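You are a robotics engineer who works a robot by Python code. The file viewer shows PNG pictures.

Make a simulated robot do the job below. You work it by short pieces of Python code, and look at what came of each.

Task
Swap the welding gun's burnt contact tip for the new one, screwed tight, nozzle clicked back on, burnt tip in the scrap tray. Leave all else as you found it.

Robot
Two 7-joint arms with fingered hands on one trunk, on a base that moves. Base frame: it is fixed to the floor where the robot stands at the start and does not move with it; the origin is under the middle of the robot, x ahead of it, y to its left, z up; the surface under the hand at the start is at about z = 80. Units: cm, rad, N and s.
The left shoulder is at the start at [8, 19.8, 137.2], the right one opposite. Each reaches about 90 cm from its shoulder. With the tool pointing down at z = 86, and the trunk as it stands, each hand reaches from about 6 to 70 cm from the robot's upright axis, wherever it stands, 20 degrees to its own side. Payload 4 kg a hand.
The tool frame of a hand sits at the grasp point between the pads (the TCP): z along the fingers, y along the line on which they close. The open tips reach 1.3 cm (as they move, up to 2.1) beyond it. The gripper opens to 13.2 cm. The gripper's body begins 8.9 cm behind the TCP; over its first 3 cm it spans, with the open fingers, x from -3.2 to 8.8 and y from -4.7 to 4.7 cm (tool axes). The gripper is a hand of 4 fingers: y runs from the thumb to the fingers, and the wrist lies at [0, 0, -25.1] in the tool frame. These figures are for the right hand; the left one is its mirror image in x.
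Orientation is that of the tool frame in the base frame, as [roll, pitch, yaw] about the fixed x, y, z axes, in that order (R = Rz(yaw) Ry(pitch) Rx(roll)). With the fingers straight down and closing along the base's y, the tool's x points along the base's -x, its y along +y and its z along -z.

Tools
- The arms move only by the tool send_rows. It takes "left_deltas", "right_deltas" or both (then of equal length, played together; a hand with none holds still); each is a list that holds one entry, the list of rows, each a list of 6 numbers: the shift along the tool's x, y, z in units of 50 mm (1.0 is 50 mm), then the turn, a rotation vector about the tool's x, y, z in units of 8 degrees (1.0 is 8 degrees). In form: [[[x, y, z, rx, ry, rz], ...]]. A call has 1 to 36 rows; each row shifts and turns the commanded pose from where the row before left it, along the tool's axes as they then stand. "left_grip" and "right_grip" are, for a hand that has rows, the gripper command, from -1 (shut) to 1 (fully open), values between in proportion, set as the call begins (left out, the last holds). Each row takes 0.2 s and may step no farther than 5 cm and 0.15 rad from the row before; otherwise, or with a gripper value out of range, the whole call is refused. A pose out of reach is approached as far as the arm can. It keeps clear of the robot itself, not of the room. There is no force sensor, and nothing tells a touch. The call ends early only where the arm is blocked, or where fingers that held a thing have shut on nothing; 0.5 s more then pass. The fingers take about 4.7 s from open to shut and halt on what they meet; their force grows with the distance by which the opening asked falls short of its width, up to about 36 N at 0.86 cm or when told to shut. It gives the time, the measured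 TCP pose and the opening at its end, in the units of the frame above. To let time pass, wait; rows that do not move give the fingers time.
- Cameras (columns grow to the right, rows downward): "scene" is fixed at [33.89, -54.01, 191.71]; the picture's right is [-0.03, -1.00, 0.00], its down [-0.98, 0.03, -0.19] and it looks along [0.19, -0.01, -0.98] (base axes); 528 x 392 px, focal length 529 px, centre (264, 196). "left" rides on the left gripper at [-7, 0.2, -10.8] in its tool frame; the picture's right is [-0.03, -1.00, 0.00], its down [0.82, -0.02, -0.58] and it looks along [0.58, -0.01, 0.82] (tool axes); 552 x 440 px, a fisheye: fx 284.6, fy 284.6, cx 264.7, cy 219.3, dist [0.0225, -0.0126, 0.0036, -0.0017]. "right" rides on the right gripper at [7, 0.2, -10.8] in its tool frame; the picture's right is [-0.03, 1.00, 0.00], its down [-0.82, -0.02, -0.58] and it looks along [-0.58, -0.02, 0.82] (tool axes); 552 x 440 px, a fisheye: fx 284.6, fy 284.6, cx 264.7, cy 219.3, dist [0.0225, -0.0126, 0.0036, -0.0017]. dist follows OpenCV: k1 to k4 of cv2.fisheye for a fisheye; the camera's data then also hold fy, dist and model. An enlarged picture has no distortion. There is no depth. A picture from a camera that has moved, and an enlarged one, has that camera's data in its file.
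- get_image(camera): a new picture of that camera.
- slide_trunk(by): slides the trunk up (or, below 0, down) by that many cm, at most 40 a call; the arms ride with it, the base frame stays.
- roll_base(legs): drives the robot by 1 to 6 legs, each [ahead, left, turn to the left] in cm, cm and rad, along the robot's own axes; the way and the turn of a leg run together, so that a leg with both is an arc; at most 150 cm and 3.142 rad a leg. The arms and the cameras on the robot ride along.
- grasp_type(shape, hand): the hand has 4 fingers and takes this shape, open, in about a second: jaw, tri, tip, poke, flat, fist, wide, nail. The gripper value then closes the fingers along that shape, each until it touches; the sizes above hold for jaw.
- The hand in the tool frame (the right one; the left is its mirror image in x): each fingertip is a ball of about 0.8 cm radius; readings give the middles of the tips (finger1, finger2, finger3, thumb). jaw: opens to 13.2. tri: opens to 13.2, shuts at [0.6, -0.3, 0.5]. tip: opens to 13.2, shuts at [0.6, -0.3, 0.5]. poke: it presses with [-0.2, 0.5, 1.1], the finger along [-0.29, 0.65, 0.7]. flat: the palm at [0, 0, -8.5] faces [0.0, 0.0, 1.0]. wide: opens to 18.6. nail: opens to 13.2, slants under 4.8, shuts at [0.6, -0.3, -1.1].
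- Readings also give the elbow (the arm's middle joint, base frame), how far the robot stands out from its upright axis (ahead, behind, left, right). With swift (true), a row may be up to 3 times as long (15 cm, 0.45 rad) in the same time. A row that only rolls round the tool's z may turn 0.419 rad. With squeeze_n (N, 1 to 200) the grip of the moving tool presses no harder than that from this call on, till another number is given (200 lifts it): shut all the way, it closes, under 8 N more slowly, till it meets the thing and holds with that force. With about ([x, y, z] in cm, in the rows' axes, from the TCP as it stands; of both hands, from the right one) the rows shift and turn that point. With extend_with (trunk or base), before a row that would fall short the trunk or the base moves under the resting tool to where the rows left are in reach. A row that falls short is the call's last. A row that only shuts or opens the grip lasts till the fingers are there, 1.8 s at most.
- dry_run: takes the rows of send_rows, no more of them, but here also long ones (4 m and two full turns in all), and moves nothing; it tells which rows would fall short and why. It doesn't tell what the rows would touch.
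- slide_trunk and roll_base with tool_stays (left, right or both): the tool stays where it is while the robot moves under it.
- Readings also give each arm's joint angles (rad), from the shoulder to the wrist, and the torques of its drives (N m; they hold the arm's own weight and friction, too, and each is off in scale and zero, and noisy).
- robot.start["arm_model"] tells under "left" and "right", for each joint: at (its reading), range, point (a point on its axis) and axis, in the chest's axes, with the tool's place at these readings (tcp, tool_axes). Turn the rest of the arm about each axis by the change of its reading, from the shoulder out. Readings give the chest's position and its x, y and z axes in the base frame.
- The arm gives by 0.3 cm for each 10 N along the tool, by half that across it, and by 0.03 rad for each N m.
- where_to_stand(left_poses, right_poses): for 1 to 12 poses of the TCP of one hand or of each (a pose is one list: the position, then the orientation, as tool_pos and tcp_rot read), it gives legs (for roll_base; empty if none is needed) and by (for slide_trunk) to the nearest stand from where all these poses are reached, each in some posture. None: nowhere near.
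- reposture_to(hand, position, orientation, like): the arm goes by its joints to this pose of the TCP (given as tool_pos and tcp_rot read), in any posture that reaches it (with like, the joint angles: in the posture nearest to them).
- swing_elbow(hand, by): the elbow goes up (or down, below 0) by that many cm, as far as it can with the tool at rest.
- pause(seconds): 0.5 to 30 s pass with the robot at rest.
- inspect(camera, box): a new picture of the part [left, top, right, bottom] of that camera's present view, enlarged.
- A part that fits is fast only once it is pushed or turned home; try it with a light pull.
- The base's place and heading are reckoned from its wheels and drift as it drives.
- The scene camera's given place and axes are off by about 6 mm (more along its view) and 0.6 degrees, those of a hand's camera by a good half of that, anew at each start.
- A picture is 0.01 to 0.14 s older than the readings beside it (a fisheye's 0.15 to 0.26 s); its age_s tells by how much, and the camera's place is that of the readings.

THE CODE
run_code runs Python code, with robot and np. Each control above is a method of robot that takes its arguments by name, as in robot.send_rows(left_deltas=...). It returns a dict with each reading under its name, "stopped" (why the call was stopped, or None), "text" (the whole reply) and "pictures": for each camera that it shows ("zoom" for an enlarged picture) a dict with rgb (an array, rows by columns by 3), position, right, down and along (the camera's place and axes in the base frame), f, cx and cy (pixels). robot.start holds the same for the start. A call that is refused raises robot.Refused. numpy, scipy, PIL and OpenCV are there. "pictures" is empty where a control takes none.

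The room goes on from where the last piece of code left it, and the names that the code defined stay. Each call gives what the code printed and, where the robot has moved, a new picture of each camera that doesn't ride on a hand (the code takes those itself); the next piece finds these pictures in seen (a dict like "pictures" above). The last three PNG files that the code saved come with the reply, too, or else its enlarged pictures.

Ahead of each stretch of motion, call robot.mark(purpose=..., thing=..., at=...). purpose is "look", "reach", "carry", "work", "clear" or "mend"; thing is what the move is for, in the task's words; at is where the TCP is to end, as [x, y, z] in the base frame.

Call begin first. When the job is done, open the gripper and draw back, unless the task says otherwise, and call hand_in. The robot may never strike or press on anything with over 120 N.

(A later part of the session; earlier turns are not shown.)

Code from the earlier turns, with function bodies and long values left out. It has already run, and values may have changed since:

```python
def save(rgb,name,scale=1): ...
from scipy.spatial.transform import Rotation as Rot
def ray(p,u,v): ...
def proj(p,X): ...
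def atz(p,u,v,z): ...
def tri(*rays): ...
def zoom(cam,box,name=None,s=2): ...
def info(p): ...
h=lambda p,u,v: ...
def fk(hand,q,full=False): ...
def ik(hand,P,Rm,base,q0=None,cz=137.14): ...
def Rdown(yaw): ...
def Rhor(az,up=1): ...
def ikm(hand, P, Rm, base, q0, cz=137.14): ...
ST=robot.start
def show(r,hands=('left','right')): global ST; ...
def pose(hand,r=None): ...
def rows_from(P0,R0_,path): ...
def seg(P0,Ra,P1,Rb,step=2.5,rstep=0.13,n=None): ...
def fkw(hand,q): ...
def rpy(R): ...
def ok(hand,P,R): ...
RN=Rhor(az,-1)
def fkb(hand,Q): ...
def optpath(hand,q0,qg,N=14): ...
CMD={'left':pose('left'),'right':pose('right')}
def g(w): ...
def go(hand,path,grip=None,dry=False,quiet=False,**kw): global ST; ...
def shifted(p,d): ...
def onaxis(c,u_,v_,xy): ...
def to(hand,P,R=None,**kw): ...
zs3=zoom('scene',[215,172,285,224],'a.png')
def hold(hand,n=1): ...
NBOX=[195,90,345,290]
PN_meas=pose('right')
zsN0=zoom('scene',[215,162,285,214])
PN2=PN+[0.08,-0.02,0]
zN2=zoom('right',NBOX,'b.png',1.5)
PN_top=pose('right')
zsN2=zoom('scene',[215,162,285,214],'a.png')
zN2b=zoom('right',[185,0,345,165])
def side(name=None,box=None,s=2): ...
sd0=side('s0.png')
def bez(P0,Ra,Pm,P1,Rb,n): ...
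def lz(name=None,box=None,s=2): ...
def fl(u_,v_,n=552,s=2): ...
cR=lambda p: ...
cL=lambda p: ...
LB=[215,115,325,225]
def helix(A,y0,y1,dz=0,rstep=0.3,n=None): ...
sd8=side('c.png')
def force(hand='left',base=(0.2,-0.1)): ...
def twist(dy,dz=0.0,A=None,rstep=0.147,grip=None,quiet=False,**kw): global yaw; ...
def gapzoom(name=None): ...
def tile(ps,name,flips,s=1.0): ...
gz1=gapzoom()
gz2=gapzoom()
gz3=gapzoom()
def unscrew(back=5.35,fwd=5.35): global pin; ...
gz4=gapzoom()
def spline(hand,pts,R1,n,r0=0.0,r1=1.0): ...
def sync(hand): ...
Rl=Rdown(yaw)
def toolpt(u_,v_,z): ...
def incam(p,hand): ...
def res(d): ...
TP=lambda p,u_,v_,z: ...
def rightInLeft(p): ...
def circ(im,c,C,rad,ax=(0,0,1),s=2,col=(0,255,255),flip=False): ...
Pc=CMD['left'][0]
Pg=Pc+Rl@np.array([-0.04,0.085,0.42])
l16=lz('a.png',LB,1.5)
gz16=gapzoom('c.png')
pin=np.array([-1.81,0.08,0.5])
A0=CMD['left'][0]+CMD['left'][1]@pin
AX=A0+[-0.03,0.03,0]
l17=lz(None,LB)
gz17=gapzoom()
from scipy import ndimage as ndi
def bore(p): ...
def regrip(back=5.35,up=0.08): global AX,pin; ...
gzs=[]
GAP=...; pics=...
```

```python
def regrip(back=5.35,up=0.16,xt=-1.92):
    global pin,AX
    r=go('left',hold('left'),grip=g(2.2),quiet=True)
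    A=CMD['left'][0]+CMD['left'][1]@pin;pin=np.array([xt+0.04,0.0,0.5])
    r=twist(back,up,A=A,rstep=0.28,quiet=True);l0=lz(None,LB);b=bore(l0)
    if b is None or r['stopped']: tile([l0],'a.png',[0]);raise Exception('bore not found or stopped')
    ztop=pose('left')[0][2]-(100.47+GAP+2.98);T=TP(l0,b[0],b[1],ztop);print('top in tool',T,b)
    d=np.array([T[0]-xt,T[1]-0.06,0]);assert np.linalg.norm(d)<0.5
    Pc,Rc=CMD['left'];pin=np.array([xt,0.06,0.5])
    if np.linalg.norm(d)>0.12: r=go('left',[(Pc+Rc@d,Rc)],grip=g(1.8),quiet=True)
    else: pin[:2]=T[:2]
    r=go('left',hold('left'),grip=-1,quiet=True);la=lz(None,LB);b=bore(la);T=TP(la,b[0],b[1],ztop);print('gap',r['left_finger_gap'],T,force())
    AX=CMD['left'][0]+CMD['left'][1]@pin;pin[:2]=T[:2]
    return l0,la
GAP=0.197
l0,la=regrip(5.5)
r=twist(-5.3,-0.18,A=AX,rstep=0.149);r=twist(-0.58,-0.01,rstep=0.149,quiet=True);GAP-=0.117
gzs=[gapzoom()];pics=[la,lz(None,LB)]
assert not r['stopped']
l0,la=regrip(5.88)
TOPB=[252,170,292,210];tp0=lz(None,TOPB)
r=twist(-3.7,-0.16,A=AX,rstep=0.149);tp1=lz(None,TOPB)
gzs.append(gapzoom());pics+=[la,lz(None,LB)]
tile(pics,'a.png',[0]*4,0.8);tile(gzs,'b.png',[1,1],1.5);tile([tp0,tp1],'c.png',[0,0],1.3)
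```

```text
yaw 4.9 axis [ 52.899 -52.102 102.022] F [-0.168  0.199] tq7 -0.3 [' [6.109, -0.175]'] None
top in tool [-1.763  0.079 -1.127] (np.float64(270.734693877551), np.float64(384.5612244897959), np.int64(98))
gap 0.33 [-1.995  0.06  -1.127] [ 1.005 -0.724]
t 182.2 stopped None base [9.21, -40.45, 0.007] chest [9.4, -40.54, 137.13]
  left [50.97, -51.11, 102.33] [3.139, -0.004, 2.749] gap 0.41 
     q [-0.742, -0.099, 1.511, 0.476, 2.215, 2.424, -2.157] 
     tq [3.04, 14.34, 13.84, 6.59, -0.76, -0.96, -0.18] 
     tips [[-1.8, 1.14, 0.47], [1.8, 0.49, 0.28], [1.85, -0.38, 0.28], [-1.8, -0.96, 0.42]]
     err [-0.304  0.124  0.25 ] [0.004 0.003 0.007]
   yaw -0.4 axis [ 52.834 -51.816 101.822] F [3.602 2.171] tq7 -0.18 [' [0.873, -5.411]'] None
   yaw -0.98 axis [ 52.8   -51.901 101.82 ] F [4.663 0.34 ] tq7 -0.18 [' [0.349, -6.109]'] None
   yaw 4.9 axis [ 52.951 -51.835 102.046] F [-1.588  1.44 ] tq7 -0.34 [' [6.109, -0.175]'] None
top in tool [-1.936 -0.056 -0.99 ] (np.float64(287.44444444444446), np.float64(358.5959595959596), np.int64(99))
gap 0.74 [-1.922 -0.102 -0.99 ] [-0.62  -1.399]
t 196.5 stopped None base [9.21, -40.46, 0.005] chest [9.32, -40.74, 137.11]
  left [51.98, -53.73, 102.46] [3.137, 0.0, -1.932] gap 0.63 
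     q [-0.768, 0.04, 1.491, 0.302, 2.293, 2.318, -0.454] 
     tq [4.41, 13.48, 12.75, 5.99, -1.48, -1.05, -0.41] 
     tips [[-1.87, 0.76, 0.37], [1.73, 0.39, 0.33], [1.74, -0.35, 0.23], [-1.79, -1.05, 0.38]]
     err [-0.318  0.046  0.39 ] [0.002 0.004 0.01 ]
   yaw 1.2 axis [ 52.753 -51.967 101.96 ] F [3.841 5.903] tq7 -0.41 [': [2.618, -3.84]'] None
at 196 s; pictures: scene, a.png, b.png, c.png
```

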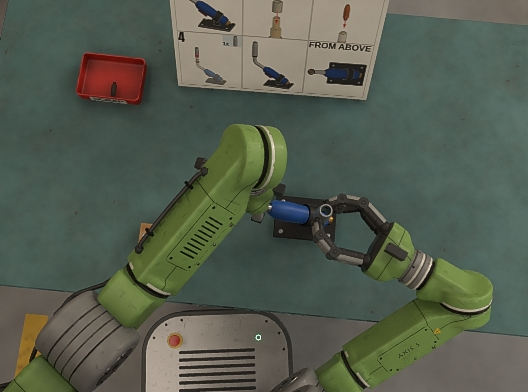

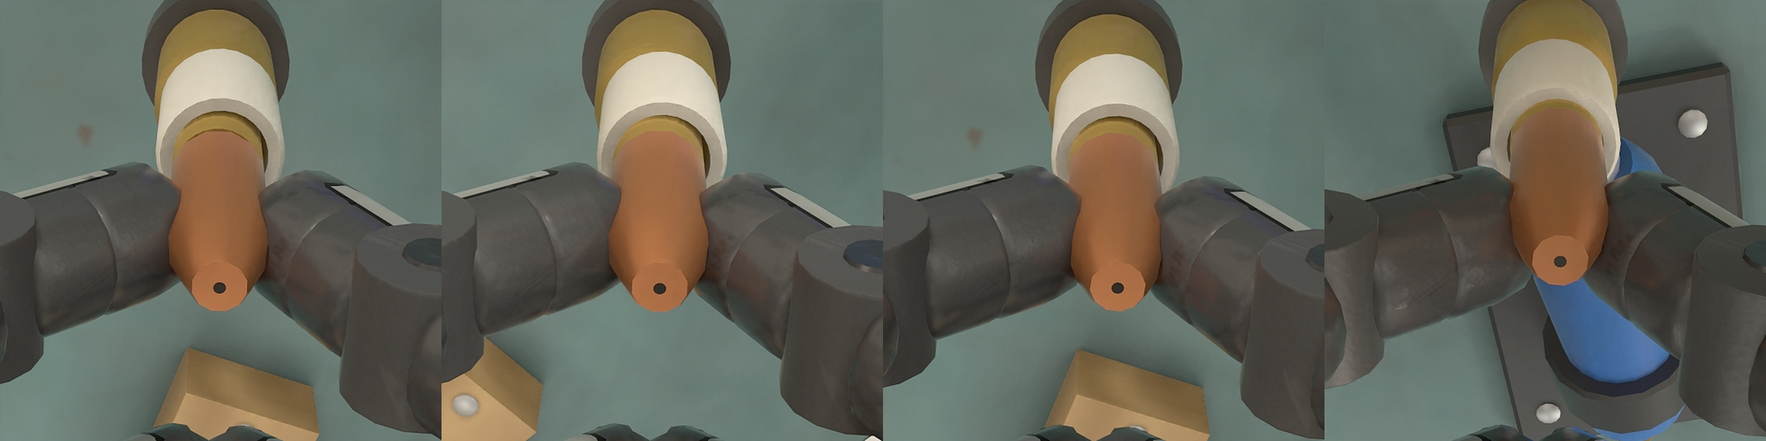

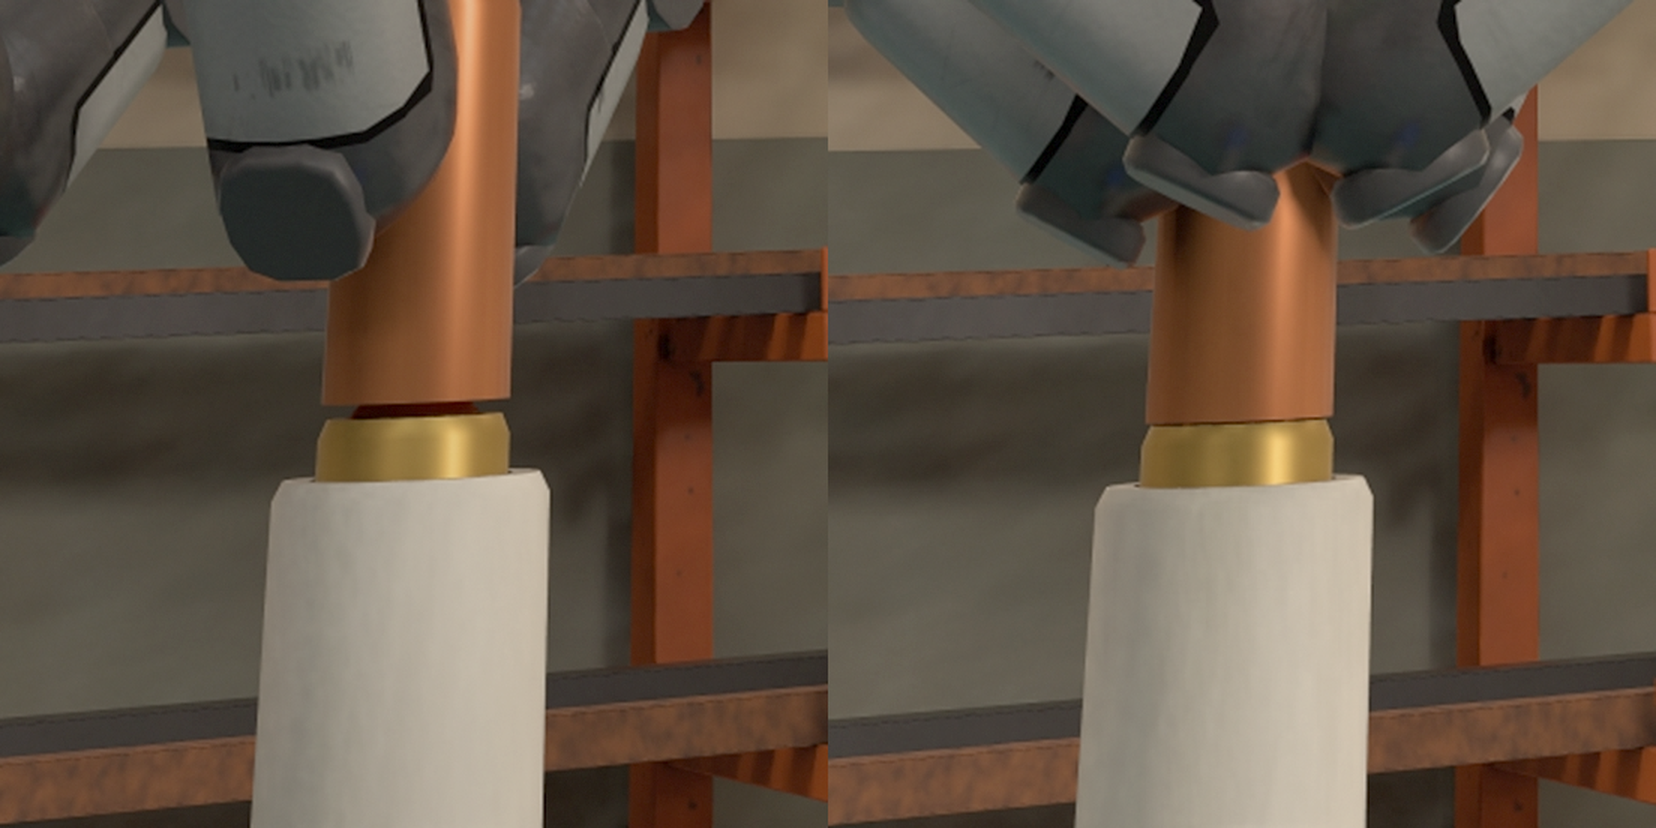

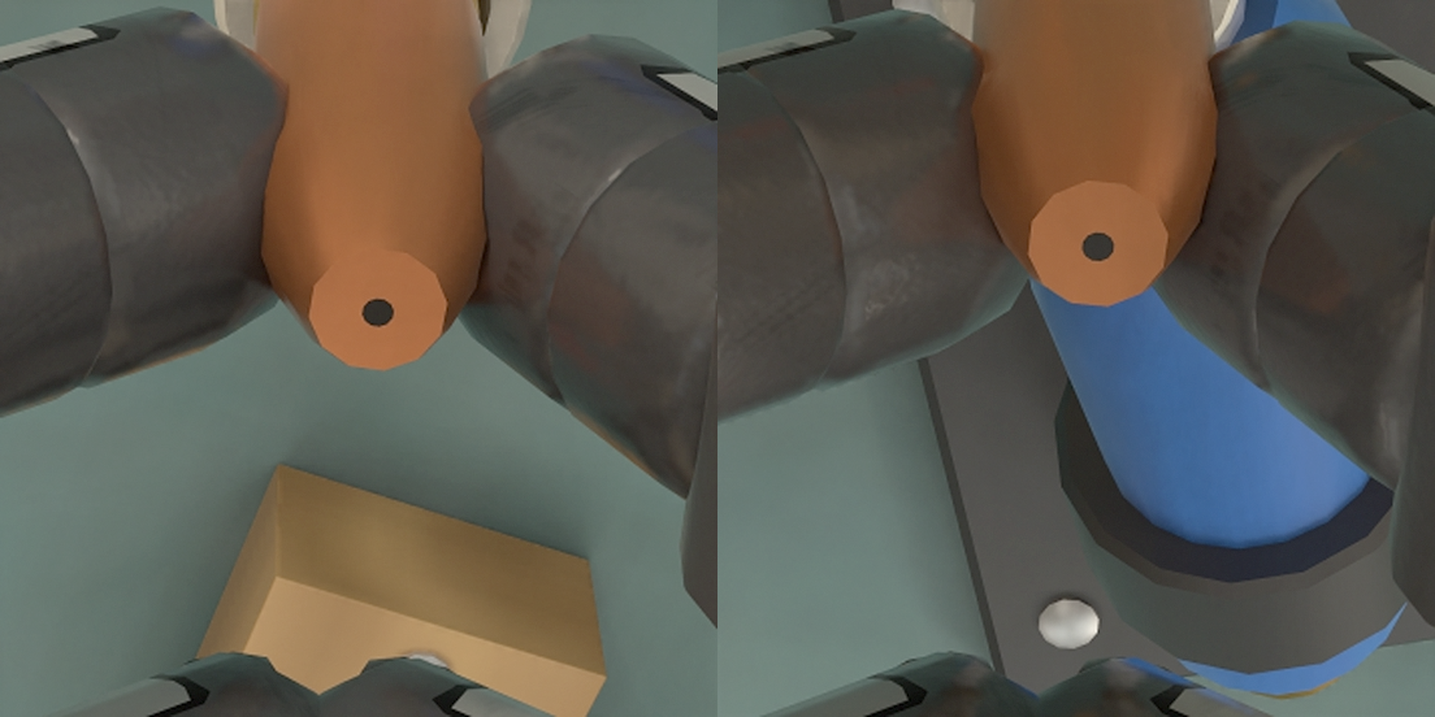

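```python
GAP=0.01
r=go('left',hold('left'),grip=g(1.8));l0=lz(None,LB);b=bore(l0)
ztop=pose('left')[0][2]-(100.47+GAP+2.98);T=TP(l0,b[0],b[1],ztop);print(T,b)
sd=side();tile([l0,sd],'a.png',[0,1],1.5)
```

```text
t 198.0 stopped None base [9.21, -40.45, 0.007] chest [9.58, -40.54, 136.97]
  left [52.19, -53.54, 102.22] [3.137, 0.0, -1.934] gap 1.71 
     q [-0.764, 0.037, 1.492, 0.302, 2.292, 2.316, -0.457] 
     tq [1.22, 13.8, 13.07, 6.1, 0.15, -0.09, -0.3] 
     tips [[-1.77, 1.58, 0.42], [1.78, 1.51, 0.51], [1.8, -1.47, 0.47], [-1.76, -1.53, 0.5]]
     err [-0.108  0.236  0.15 ] [0.002 0.004 0.008]
[-1.98  -0.016 -1.24 ] (np.float64(283.462962962963), np.float64(368.4074074074074), np.int64(108))
at 198 s; pictures: scene, a.png
```

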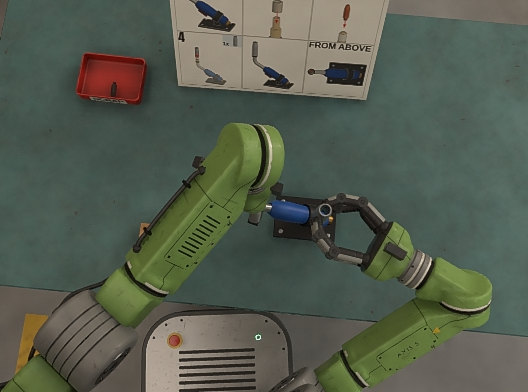

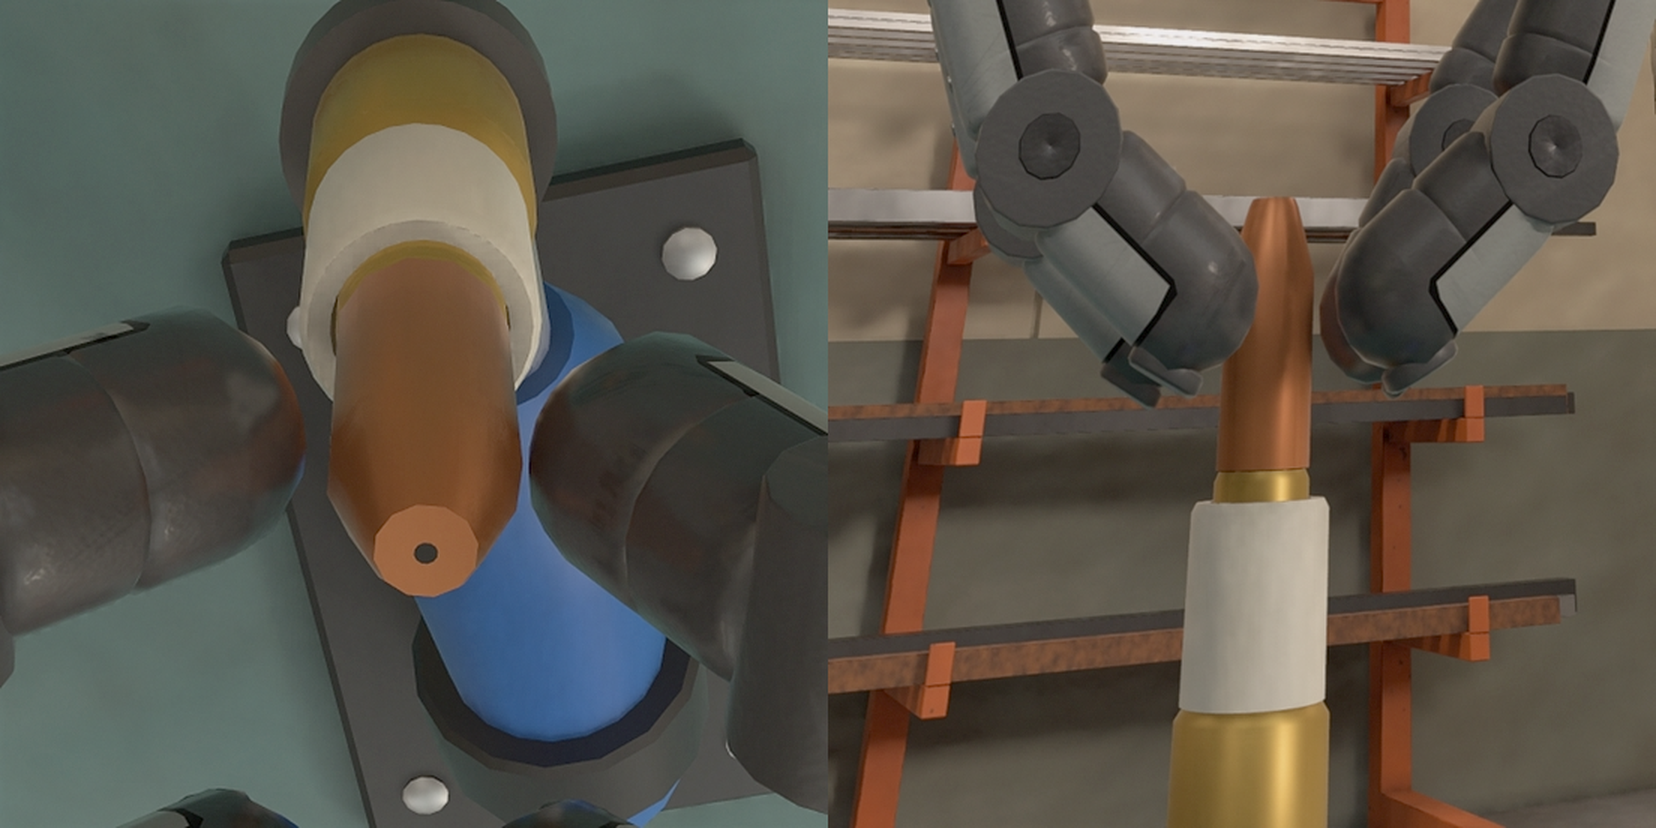

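```python
Pc,Rc=CMD['left'];Pn=Pc+Rc@np.array([-0.08,-0.05,0.2])
r=go('left',[(Pn,Rc)],quiet=True);r=go('left',hold('left'),grip=-1)
la=lz(None,LB);b=bore(la);T=TP(la,b[0],b[1],-1.32);print(T,b,force())
pin=np.array([T[0],T[1],0.5]);tp0=lz(None,TOPB)
r=twist(-0.7,-0.03,rstep=0.1);tp1=lz(None,TOPB);gz20=gapzoom()
tile([tp0,tp1,gz20],'a.png',[0,0,1],1.1)
```

```text
t 200.8 stopped None base [9.21, -40.45, 0.007] chest [9.6, -40.56, 136.97]
  left [52.11, -53.61, 101.94] [3.136, -0.002, -1.934] gap 0.7 
     q [-0.761, 0.033, 1.487, 0.305, 2.297, 2.311, -0.457] 
     tq [1.32, 17.18, 15.41, 7.4, -0.09, -0.1, -0.32] 
     tips [[-1.76, 1.07, 0.42], [1.75, 0.52, 0.32], [1.84, -0.34, 0.37], [-1.8, -1.08, 0.4]]
     err [-0.263  0.109  0.07 ] [0.    0.006 0.008]
[-1.782 -0.012 -1.32 ] (np.float64(282.1272727272727), np.float64(394.4909090909091), np.int64(110)) [-0.171  1.797]
t 202.7 stopped None base [9.24, -40.43, 0.007] chest [9.93, -40.36, 137.14]
  left [52.04, -52.22, 102.21] [-3.138, 0.002, -2.631] gap 0.45 
     q [-0.757, -0.04, 1.506, 0.398, 2.255, 2.36, -1.196] 
     tq [-5.88, 14.88, 15.23, 7.2, 3.84, 2.54, -0.41] 
     tips [[-1.75, 0.57, 0.29], [1.75, 0.52, 0.32], [1.84, -0.34, 0.37], [-2.06, -0.28, -0.02]]
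     err [0.58  0.687 0.37 ] [-0.002 -0.003  0.011]
   yaw 0.5 axis [ 53.602 -51.36  101.714] F [-10.806 -10.572] tq7 -0.41 [': [1.92, -4.538]'] None
at 203 s; pictures: scene, a.png
```

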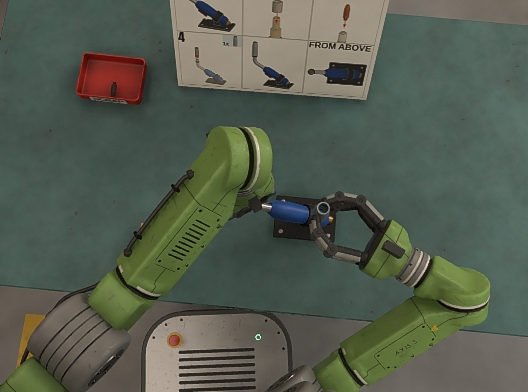

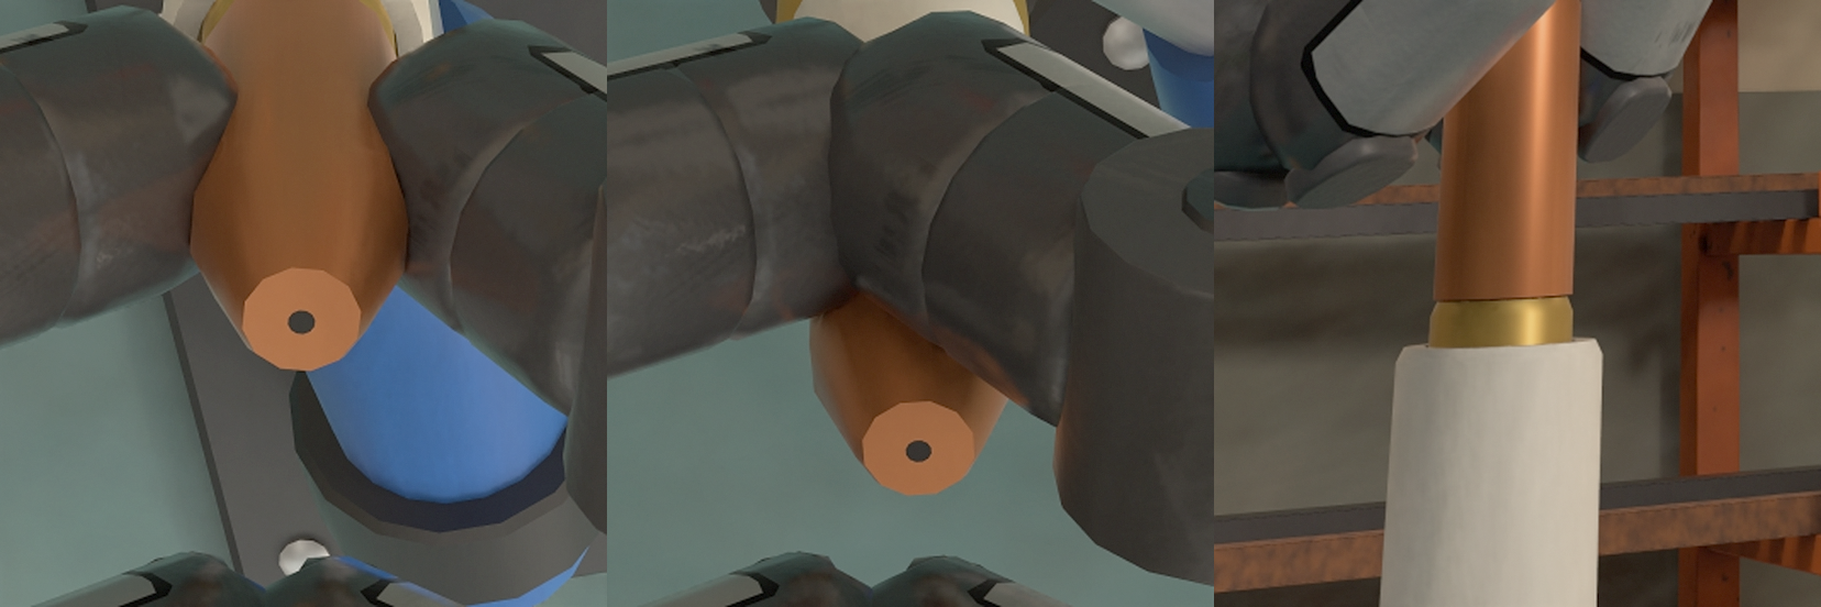

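```python
tpA,tpB=tp0,tp1
robot.mark(purpose='mend',thing='new contact tip',at=CMD['left'][0].tolist())
r=go('left',hold('left'),grip=g(1.9));print(force())
tpC=lz(None,TOPB);lC=lz(None,LB);gz21=gapzoom()
def bore2(p):
    im=p['rgb'].astype(float);red=(im[...,0]>1.45*im[...,2]+6)&(im[...,0]>1.3*im[...,1])
    lab,n=ndi.label(ndi.binary_fill_holes(red)&~red);k=(p['f']/1349.4)**2
    for i in range(1,n+1):
        m=lab==i
        if 70*k<m.sum()<220*k: v_,u_=ndi.center_of_mass(m);return u_,v_
def facet(p,z=-1.25):
    c=incam(p,'left');C=TP(p,*bore2(p),z);th=np.linspace(0,2*np.pi,360,endpoint=False);rs=np.linspace(.22,.33,111)
    X=C+np.stack([np.outer(np.cos(th),rs),np.outer(np.sin(th),rs),np.zeros((360,111))],-1)-c['position']
    U=c['cx']+c['f']*(X@c['right'])/(X@c['along']);V=c['cy']+c['f']*(X@c['down'])/(X@c['along'])
    I=np.stack([ndi.map_coordinates(p['rgb'][...,k].astype(float),[V,U],order=1) for k in range(3)],-1)
    Gd=np.linalg.norm(ndi.gaussian_filter(I,(1.5,4,0),order=(0,1,0),mode=('wrap','nearest','nearest')),axis=-1)
    rr=rs[Gd.argmax(1)];w=np.clip(Gd.max(1)/np.percentile(Gd.max(1),70),0,1)
    B=np.stack([np.ones(360)]+[f(k*th) for k in (1,2,12) for f in (np.cos,np.sin)],1);ww=w.copy()
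    for _ in range(5):
        co=np.linalg.lstsq(B*ww[:,None],rr*ww,rcond=None)[0];ww=w/(1+((B@co-rr)/.004)**2)
    return np.degrees(np.arctan2(co[-1],co[-2]))/12,np.hypot(co[-1],co[-2]),co[0],C
for p,yw in [(tpA,-1.934),(tpB,-2.631),(tpC,ST['left_tcp_rot'][2])]:
    f_=facet(p);print(f_,'world',(np.degrees(yw)-f_[0])%30)
for p in pics: print(facet(p))
tile([tpC,lC,gz21],'a.png',[0,0,1],1.1)
```

```text
t 204.3 stopped None base [9.21, -40.45, 0.007] chest [9.57, -40.45, 137.1]
  left [51.35, -52.75, 102.16] [-3.141, -0.003, -2.633] gap 1.89 
     q [-0.763, -0.038, 1.499, 0.398, 2.26, 2.361, -1.189] 
     tq [0.64, 13.27, 13.12, 6.37, 0.22, -0.16, -0.27] 
     tips [[-1.82, 1.82, 0.47], [1.85, 1.67, 0.56], [1.79, -1.91, 0.46], [-1.77, -1.68, 0.5]]
     err [-0.11   0.157  0.32 ] [-0.002  0.002  0.009]
[ 0.333 -0.427]
(np.float64(-10.604394519765004), np.float64(0.003587822839899979), np.float64(0.28830332503123873), array([-1.74 , -0.016, -1.25 ])) world 19.794356941463803
(np.float64(9.710461082237893), np.float64(0.0036128165474615752), np.float64(0.2844633963981056), array([-0.987, -0.096, -1.25 ])) world 19.54434301884254
(np.float64(-10.400536551893554), np.float64(0.004242798743263247), np.float64(0.2798201858254578), array([-2.488, -0.923, -1.25 ])) world 9.540749093947824
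(np.float64(14.325422883163293), np.float64(0.0035085025010300874), np.float64(0.2811970204264159), array([-2.061,  0.064, -1.25 ]))
(np.float64(-14.968637380572725), np.float64(0.0034567139723864103), np.float64(0.2817584613469888), array([-2.052,  0.076, -1.25 ]))
(np.float64(-7.781718235388006), np.float64(0.003463025216011141), np.float64(0.27731121871730996), array([-2.062, -0.09 , -1.25 ]))
(np.float64(-10.242281756205502), np.float64(0.0033529566424430218), np.float64(0.27802067253616075), array([-2.361, -0.086, -1.25 ]))
at 204 s; pictures: scene, a.png
```

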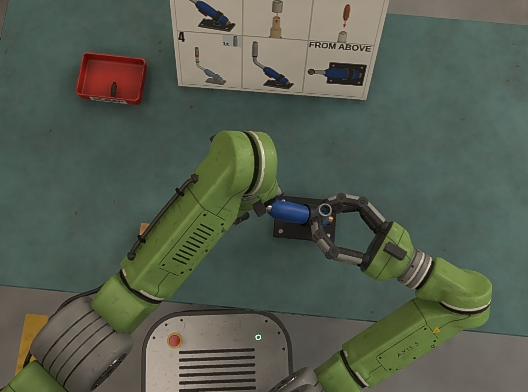

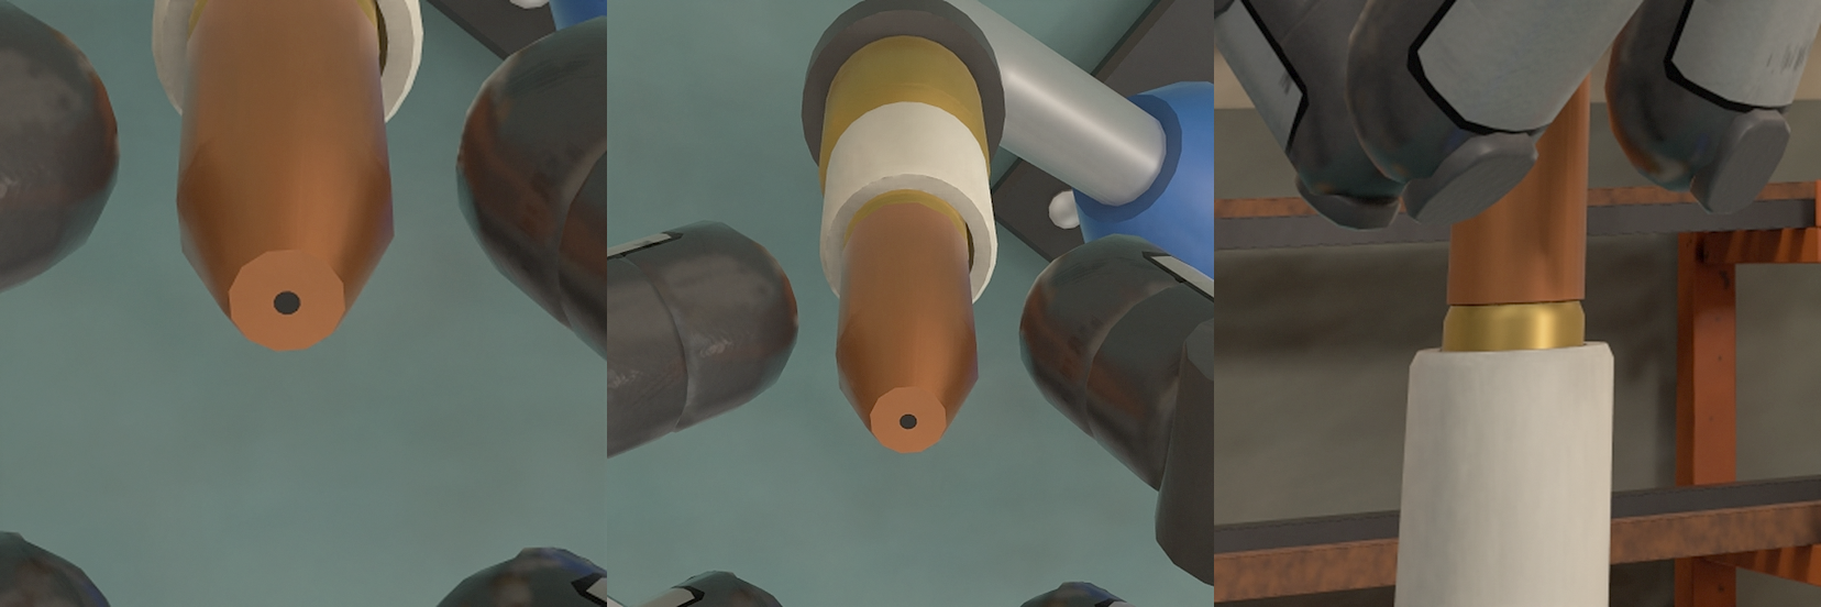

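```python
def edges(p,guess_gap):
    im=p['rgb'][::-1,::-1].astype(float);Y=im@[.3,.59,.11]
    # sleeve top edge as first reference, columns follow the holder
    white=(im[340:380].min(-1).mean(0)>110);cols=np.where(white)[0];cx=(cols[0]+cols[-1])/2
    xs=np.arange(-25,26)+cx+3;ys=np.arange(190,340,.1)
    prof=np.mean([ndi.map_coordinates(Y,[ys-0.033*(x-cx-3),np.full_like(ys,x)],order=3) for x in xs],0)
    return ys,prof,cx
import matplotlib;matplotlib.use('Agg');import matplotlib.pyplot as plt
fig,axs=plt.subplots(2,1,figsize=(14,10))
for ax_,L in zip(axs,[[('gz1',gz1),('gz2',gz2),('gz3',gz3),('gz4',gz4)],[('gz17',gz17),('g14',gzs[0]),('seat',gzs[1]),('now',gz21)]]):
    for nm,p in L:
        ys,pr,cx=edges(p,0);d=np.gradient(pr,ys);i=np.argmax(d*(ys>310));y0=ys[i]
        ax_.plot(ys-y0,pr,label=nm)
        from scipy.signal import find_peaks
        pk=find_peaks(np.abs(d),height=3.5)[0];print(nm,round(y0,2),[(round(ys[k]-y0,1),int(d[k])) for k in pk if -110<ys[k]-y0<-35])
    ax_.legend();ax_.set_xlim(-110,5);ax_.grid()
plt.savefig('a.png')
```

```text
Traceback (most recent call last):
  File "code53", line 8, in <module>
    import matplotlib;matplotlib.use('Agg');import matplotlib.pyplot as plt
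    ^^^^^^^^^^^^^^^^^
ModuleNotFoundError: No module named 'matplotlib'
at 204 s; pictures: none, as the robot has not moved
```

```python
from scipy.signal import find_peaks
crops=[]
for nm,p in [('gz1',gz1),('gz2',gz2),('gz3',gz3),('gz4',gz4),('gz17',gz17),('g14',gzs[0]),('seat',gzs[1]),('now',gz21)]:
    ys,pr,cx=edges(p,0);d=np.gradient(pr,ys);i=np.argmax(d*(ys>310));y0=ys[i]
    pk=find_peaks(np.abs(d),height=3.5)[0];print(nm,round(y0,2),[(float(round(ys[k]-y0,1)),int(d[k])) for k in pk if -110<ys[k]-y0<-35])
    im=p['rgb'][::-1,::-1];crops.append(im[int(y0)-110:int(y0)+5,int(cx)-75:int(cx)+80])
save(np.clip((np.vstack([np.hstack(crops[:4]),np.hstack(crops[4:])])/255.)**.6*255,0,255),'a.png',3)
sdn=side()
save(np.clip((np.hstack([p['rgb'][::-1,::-1][285:345,250:335] for p in (sd0,sd8,sdn)])/255.)**.6*255,0,255),'b.png',7)
```

```text
gz1 321.7 [(-57.8, -18), (-50.5, 4), (-45.0, -5), (-42.5, 53)]
gz2 317.0 [(-72.1, -18), (-64.9, 5), (-56.8, 5), (-48.2, -9), (-44.9, -4), (-42.3, 47)]
gz3 317.1 [(-86.1, -17), (-78.8, 6), (-70.8, 4), (-62.3, -7), (-54.2, 9), (-45.4, -13), (-42.4, 46)]
gz4 317.6 [(-99.9, -16), (-92.2, 6), (-84.2, 4), (-75.9, -6), (-67.9, 8), (-59.4, -10), (-51.5, 9), (-44.1, -5), (-42.0, 43)]
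gz17 317.2 [(-95.9, -30), (-88.4, 13), (-71.9, -5), (-63.7, 6), (-55.7, -13), (-47.7, 8), (-42.0, 18)]
g14 319.1 [(-52.2, -30), (-42.2, 47), (-39.8, -5)]
seat 322.0 [(-43.7, -30), (-41.6, 32)]
now 317.3 [(-44.1, -23), (-41.8, 34), (-38.1, 4)]
at 204 s; pictures: a.png, b.png
```

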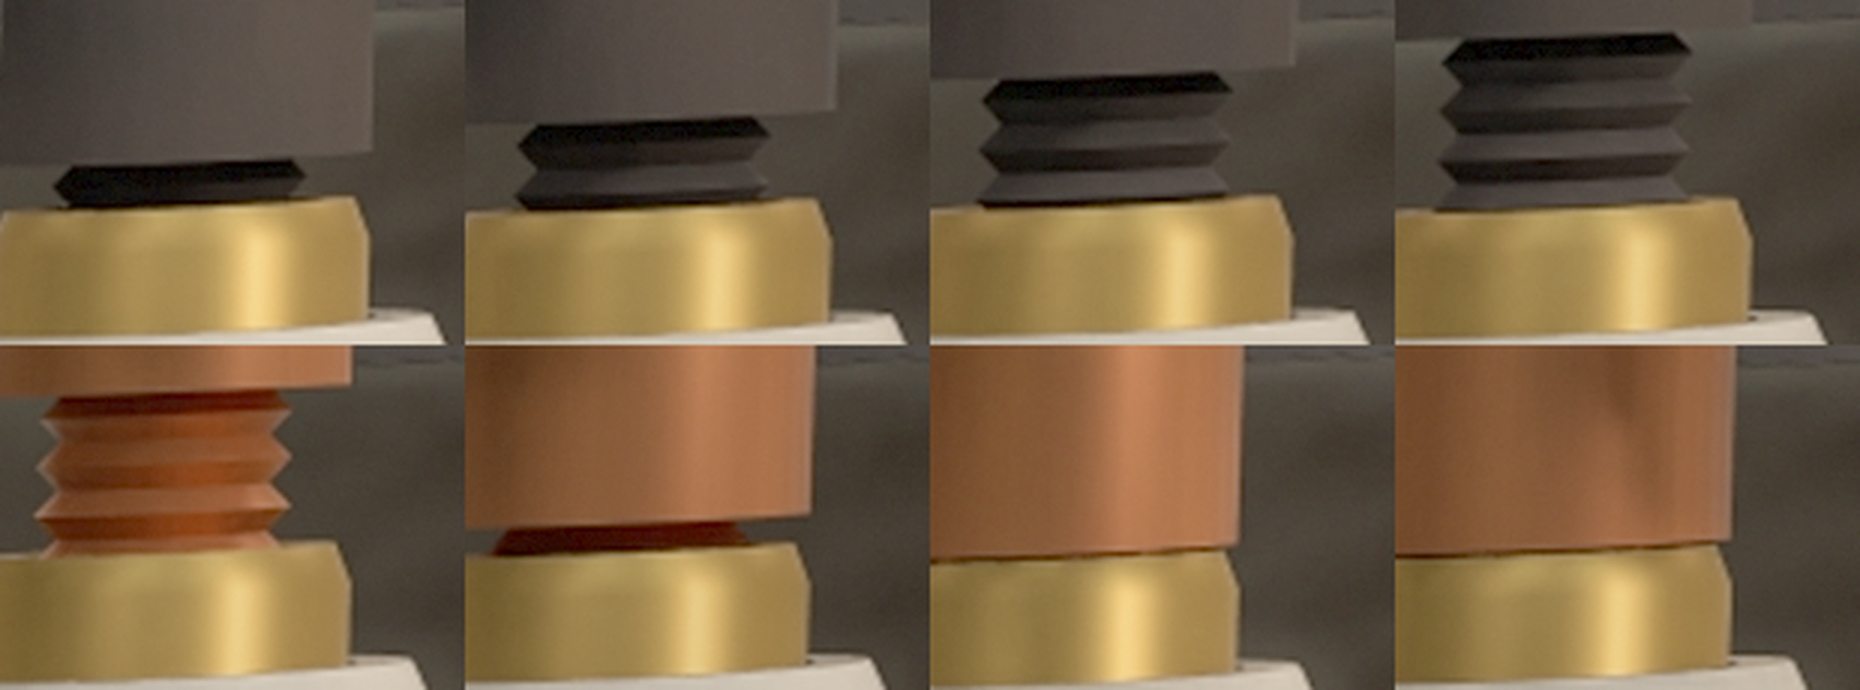

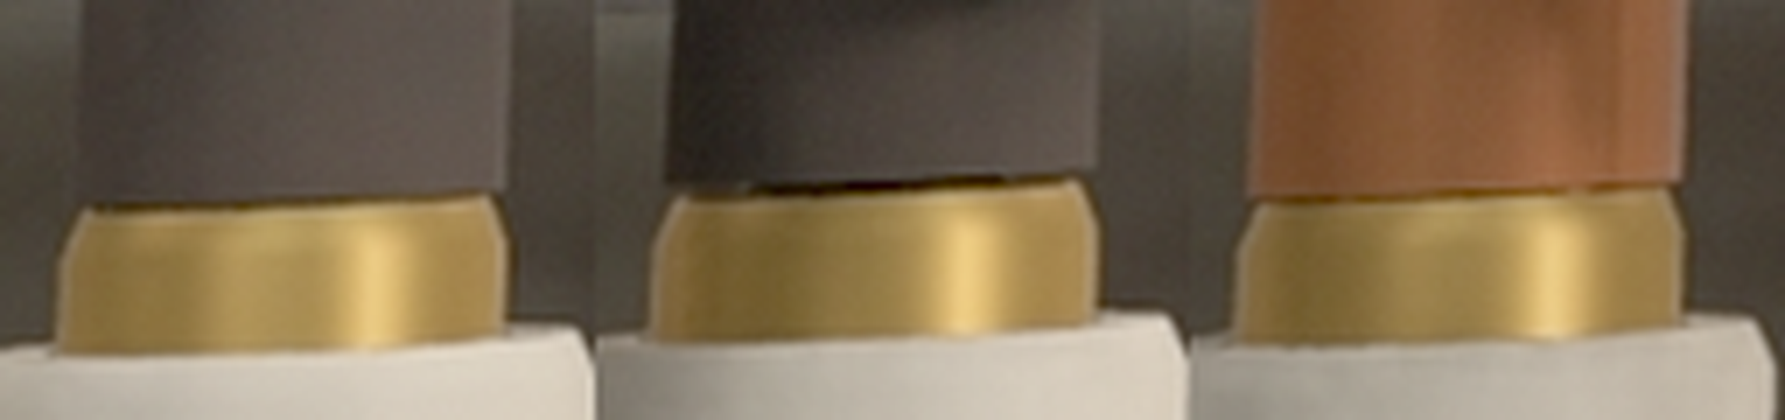

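```python
def bore2(p):
    im=p['rgb'].astype(float);red=(im[...,0]>1.45*im[...,2]+6)&(im[...,0]>1.3*im[...,1])
    lab,n=ndi.label(ndi.binary_fill_holes(red)&~red);k=(p['f']/1349.4)**2;best=None
    for i in range(1,n+1):
        m=lab==i
        if 70*k<m.sum()<220*k:
            v_,u_=ndi.center_of_mass(m)
            if best is None or abs(u_-270)<abs(best[0]-270):best=(u_,v_)
    return best
def wang():
    p=lz(None,TOPB);f_=facet(p);print('facet world',round((np.degrees(ST['left_tcp_rot'][2])-f_[0])%30,1),'tool',round(f_[0],1),f_[3]);return p,f_[3]
wang()
robot.mark(purpose='work',thing='new contact tip',at=CMD['left'][0].tolist())
r=go('left',hold('left'),grip=-1);pa,T=wang();print(force())
pin=np.array([T[0],T[1],0.5])
r=twist(-0.2,-0.15,rstep=0.05);pb,T=wang()
tile([pa,pb,gapzoom()],'a.png',[0,0,1],1.1)
```

```text
facet world 20.4 tool 8.8 [-1.847  0.059 -1.25 ]
t 206.6 stopped None base [9.21, -40.45, 0.007] chest [9.69, -40.68, 137.21]
  left [51.32, -52.79, 102.11] [3.141, -0.005, -2.635] gap 0.53 
     q [-0.763, -0.044, 1.503, 0.4, 2.262, 2.361, -1.19] 
     tq [1.34, 14.34, 15.08, 6.66, -0.06, 0.36, -0.26] 
     tips [[-1.74, 1.16, 0.47], [1.76, 0.48, 0.29], [1.81, -0.41, 0.32], [-1.8, -1.06, 0.36]]
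     err [-0.14   0.117  0.27 ] [-0.002  0.005  0.007]
facet world 20.6 tool 8.4 [-1.739  0.108 -1.25 ]
[-2.637  3.966]
t 207.9 stopped None base [9.21, -40.45, 0.007] chest [9.47, -40.55, 137.16]
  left [51.21, -52.46, 102.04] [-3.137, -0.004, -2.833] gap 0.53 
     q [-0.759, -0.061, 1.497, 0.433, 2.253, 2.377, -1.403] 
     tq [1.54, 13.26, 13.61, 6.31, -0.42, -0.39, -0.41] 
     tips [[-1.74, 1.16, 0.47], [1.76, 0.48, 0.29], [1.81, -0.41, 0.32], [-1.97, -0.92, 0.36]]
     err [-0.095  0.136  0.35 ] [-0.006  0.002  0.009]
   yaw 0.3 axis [ 52.833 -51.831 101.533] F [0.972 2.622] tq7 -0.41 [' [1.571, -4.712]'] None
facet world 20.0 tool -2.3 [-1.796  0.067 -1.25 ]
at 208 s; pictures: scene, a.png
```

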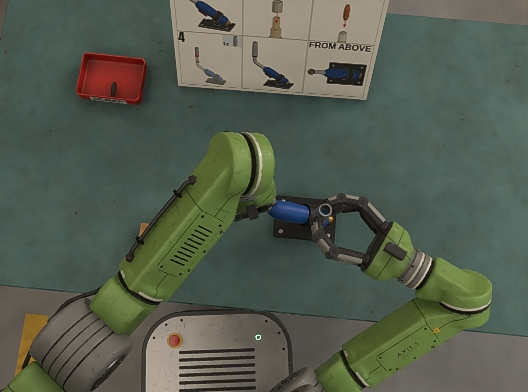

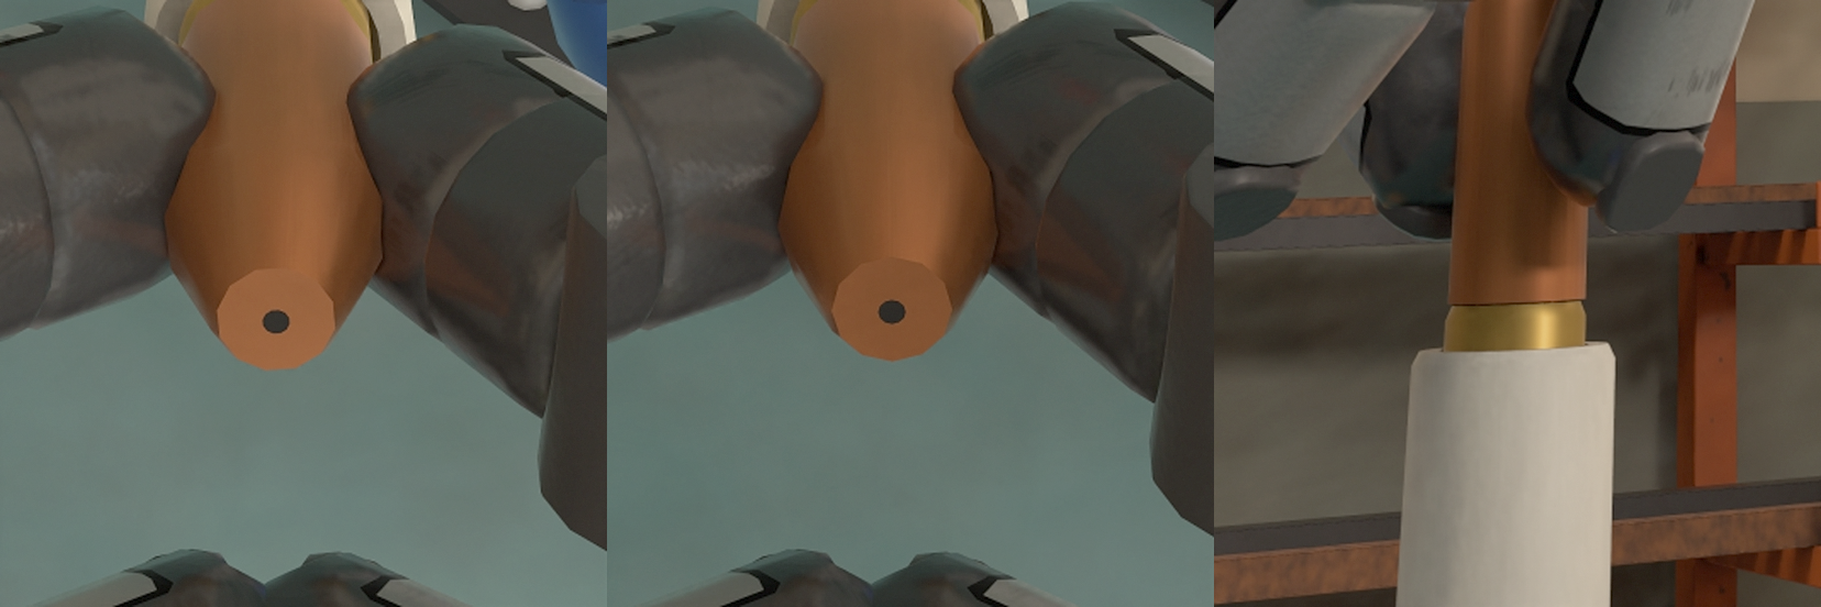

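```python
robot.mark(purpose='clear',thing='new contact tip',at=[56,-28,102])
r=go('left',hold('left'),grip=g(2.6),quiet=True);wang()
sync('left');Pc,Rc=CMD['left']
path=seg(Pc,Rc,Pc+[0,0,2.6],Rc,n=2)+bez(Pc+[0,0,2.6],Rc,Pc+[0,0.5,5.5],[56,-28,102],Rc,11)
t=go('left',path,dry=True);print(np.array([p for p,_ in path])[:7])
if t.startswith('every'):
    r=go('left',path,grip=g(6))
    sdF=side('a.png',s=1.5);zsF=zoom('scene',[220,176,270,213],'b.png',1.5)
    print(PN_meas[0],PN_top[0],Rot.from_matrix(PN_top[1]@RN.T).as_rotvec(),pose('right')[0],CMD['right'][0])
```

```text
facet world 20.2 tool -2.6 [-1.827 -0.004 -1.25 ]
every row is in reach
left fingertips at the last pose, as now bent (base frame): [[57.1, -25.5, 101.6], [53.7, -26.6, 101.6], [55.0, -30.6, 101.6], [58.5, -29.4, 101.6]]
[[ 51.1   -52.39  103.24 ]
 [ 51.1   -52.39  104.54 ]
 [ 51.14  -52.106 104.998]
 [ 51.262 -51.435 105.319]
 [ 51.464 -50.378 105.501]
 [ 51.748 -48.933 105.546]
 [ 52.112 -47.103 105.453]]
t 212.9 stopped None base [9.21, -40.45, 0.007] chest [9.51, -40.36, 137.05]
  left [55.99, -27.93, 101.98] [-3.134, -0.004, -2.835] gap 6.02 
     q [-0.19, -0.41, 1.543, 0.871, 2.032, 2.663, -2.197] 
     tq [0.98, 9.83, 12.86, 5.8, 0.18, -0.19, -0.22] 
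     tips [[-1.77, 3.77, 0.48], [1.75, 3.78, 0.57], [1.81, -3.8, 0.44], [-1.91, -3.85, 0.5]]
     err [-0.01  0.07 -0.02] [-0.006  0.     0.001]
[ 52.71 -52.19  99.13] [ 52.6  -52.28 107.49] [-0.001 -0.002 -0.003] [ 47.64 -64.73 107.65] [ 47.6  -64.85 107.5 ]
at 213 s; pictures: scene, a.png, b.png
```

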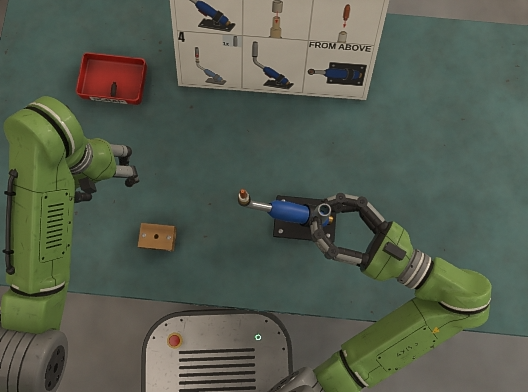

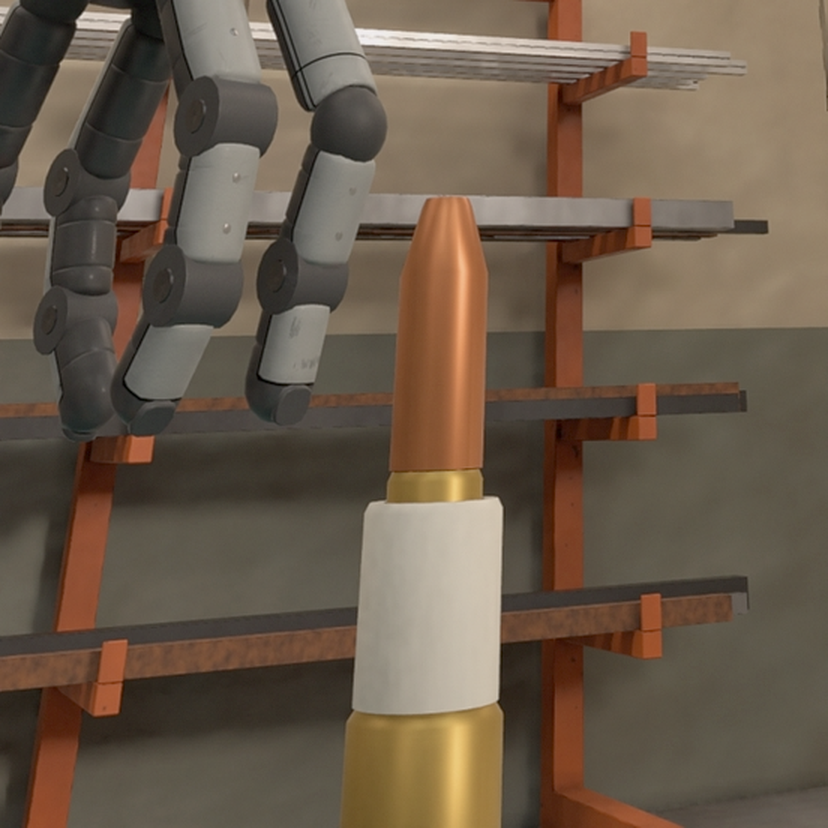

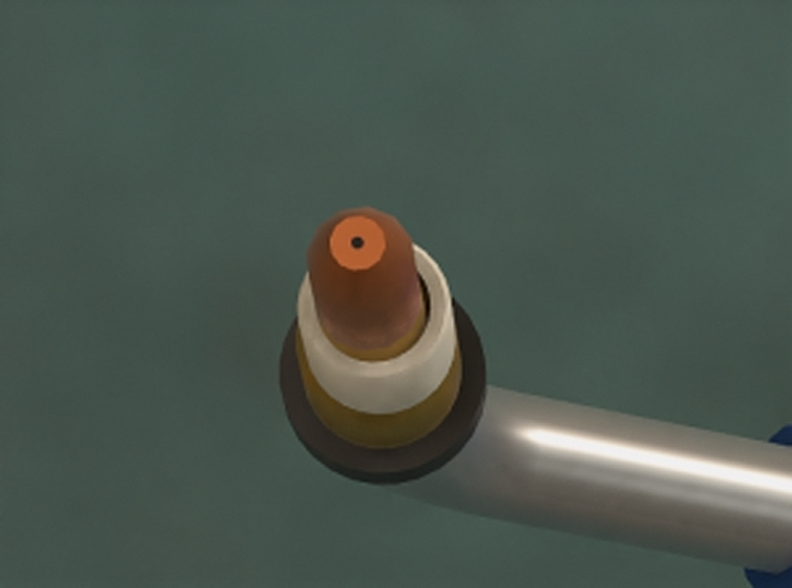

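```python
robot.mark(purpose='carry',thing='nozzle',at=PN2.tolist())
r=go('right',to('right',PN2+[0,0,8.2],step=1.8))
zN3=zoom('right',NBOX);zsN3=zoom('scene',[215,162,285,214]);zN3b=zoom('right',[185,0,345,165])
tile([zN2b,zN3b],'a.png',[1,1],1.5);tile([zsN0,zsN3],'b.png',[0,0],1.6);tile([zN2,zN3],'c.png',[1,1],1.5)
def ring(p,guess):
    Y=p['rgb'].astype(float).mean(-1);c=np.array(guess,float);R0_=p['f']*0.97/87
    for _ in range(4):
        th=np.linspace(0,2*np.pi,90,endpoint=False);rs=np.arange(R0_*.5,R0_*1.35,.2)
        I=ndi.map_coordinates(Y,[c[1]+np.outer(np.sin(th),rs),c[0]+np.outer(np.cos(th),rs)],order=1)
        w=np.clip(I-0.8*I.max(),0,None);ok_=w.sum(1)>0;rr=(w*rs).sum(1)[ok_]/w.sum(1)[ok_]
        co=np.linalg.lstsq(np.c_[np.ones(ok_.sum()),np.cos(th[ok_]),np.sin(th[ok_])],rr,rcond=None)[0];c+=co[1:]
    return c,co[0]
c0,r0_=ring(zs3,(207,143));N0=atz(zs3,*c0,103.9);print(c0,r0_,N0)
for p,z in [(zsN2,107.49),(zsN3,pose('right')[0][2])]:
    c,rr=ring(p,(202,140));print(c,rr,atz(p,*c,103.9+z-99.13-0.1)-N0)
```

```text
t 215.1 stopped None base [9.21, -40.45, 0.007] chest [9.48, -40.38, 137.1]
  right [52.69, -52.21, 107.27] [-0.74, 1.569, 0.258] gap 2.22 
     q [0.562, -0.264, -0.002, 2.072, -2.176, 1.885, -0.368] 
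     tq [0.39, 2.65, 8.49, 10.01, 1.09, 0.45, -0.13] 
     tips [[1.82, 1.52, 0.37], [-1.83, 1.67, 0.41], [-1.81, -1.71, 0.42], [1.78, -1.57, 0.43]]
     err [0.053 0.039 0.07 ] [ 0.    -0.002 -0.002]
[207.125 142.605] 38.773096185779735 [ 51.923 -50.986 103.9  ]
[201.873 140.175] 42.625531451891355 [-0.071 -0.221  8.26 ]
[197.77  135.609] 42.51592388452261 [ 0.077 -0.132  8.04 ]
at 215 s; pictures: scene, a.png, b.png, c.png
```

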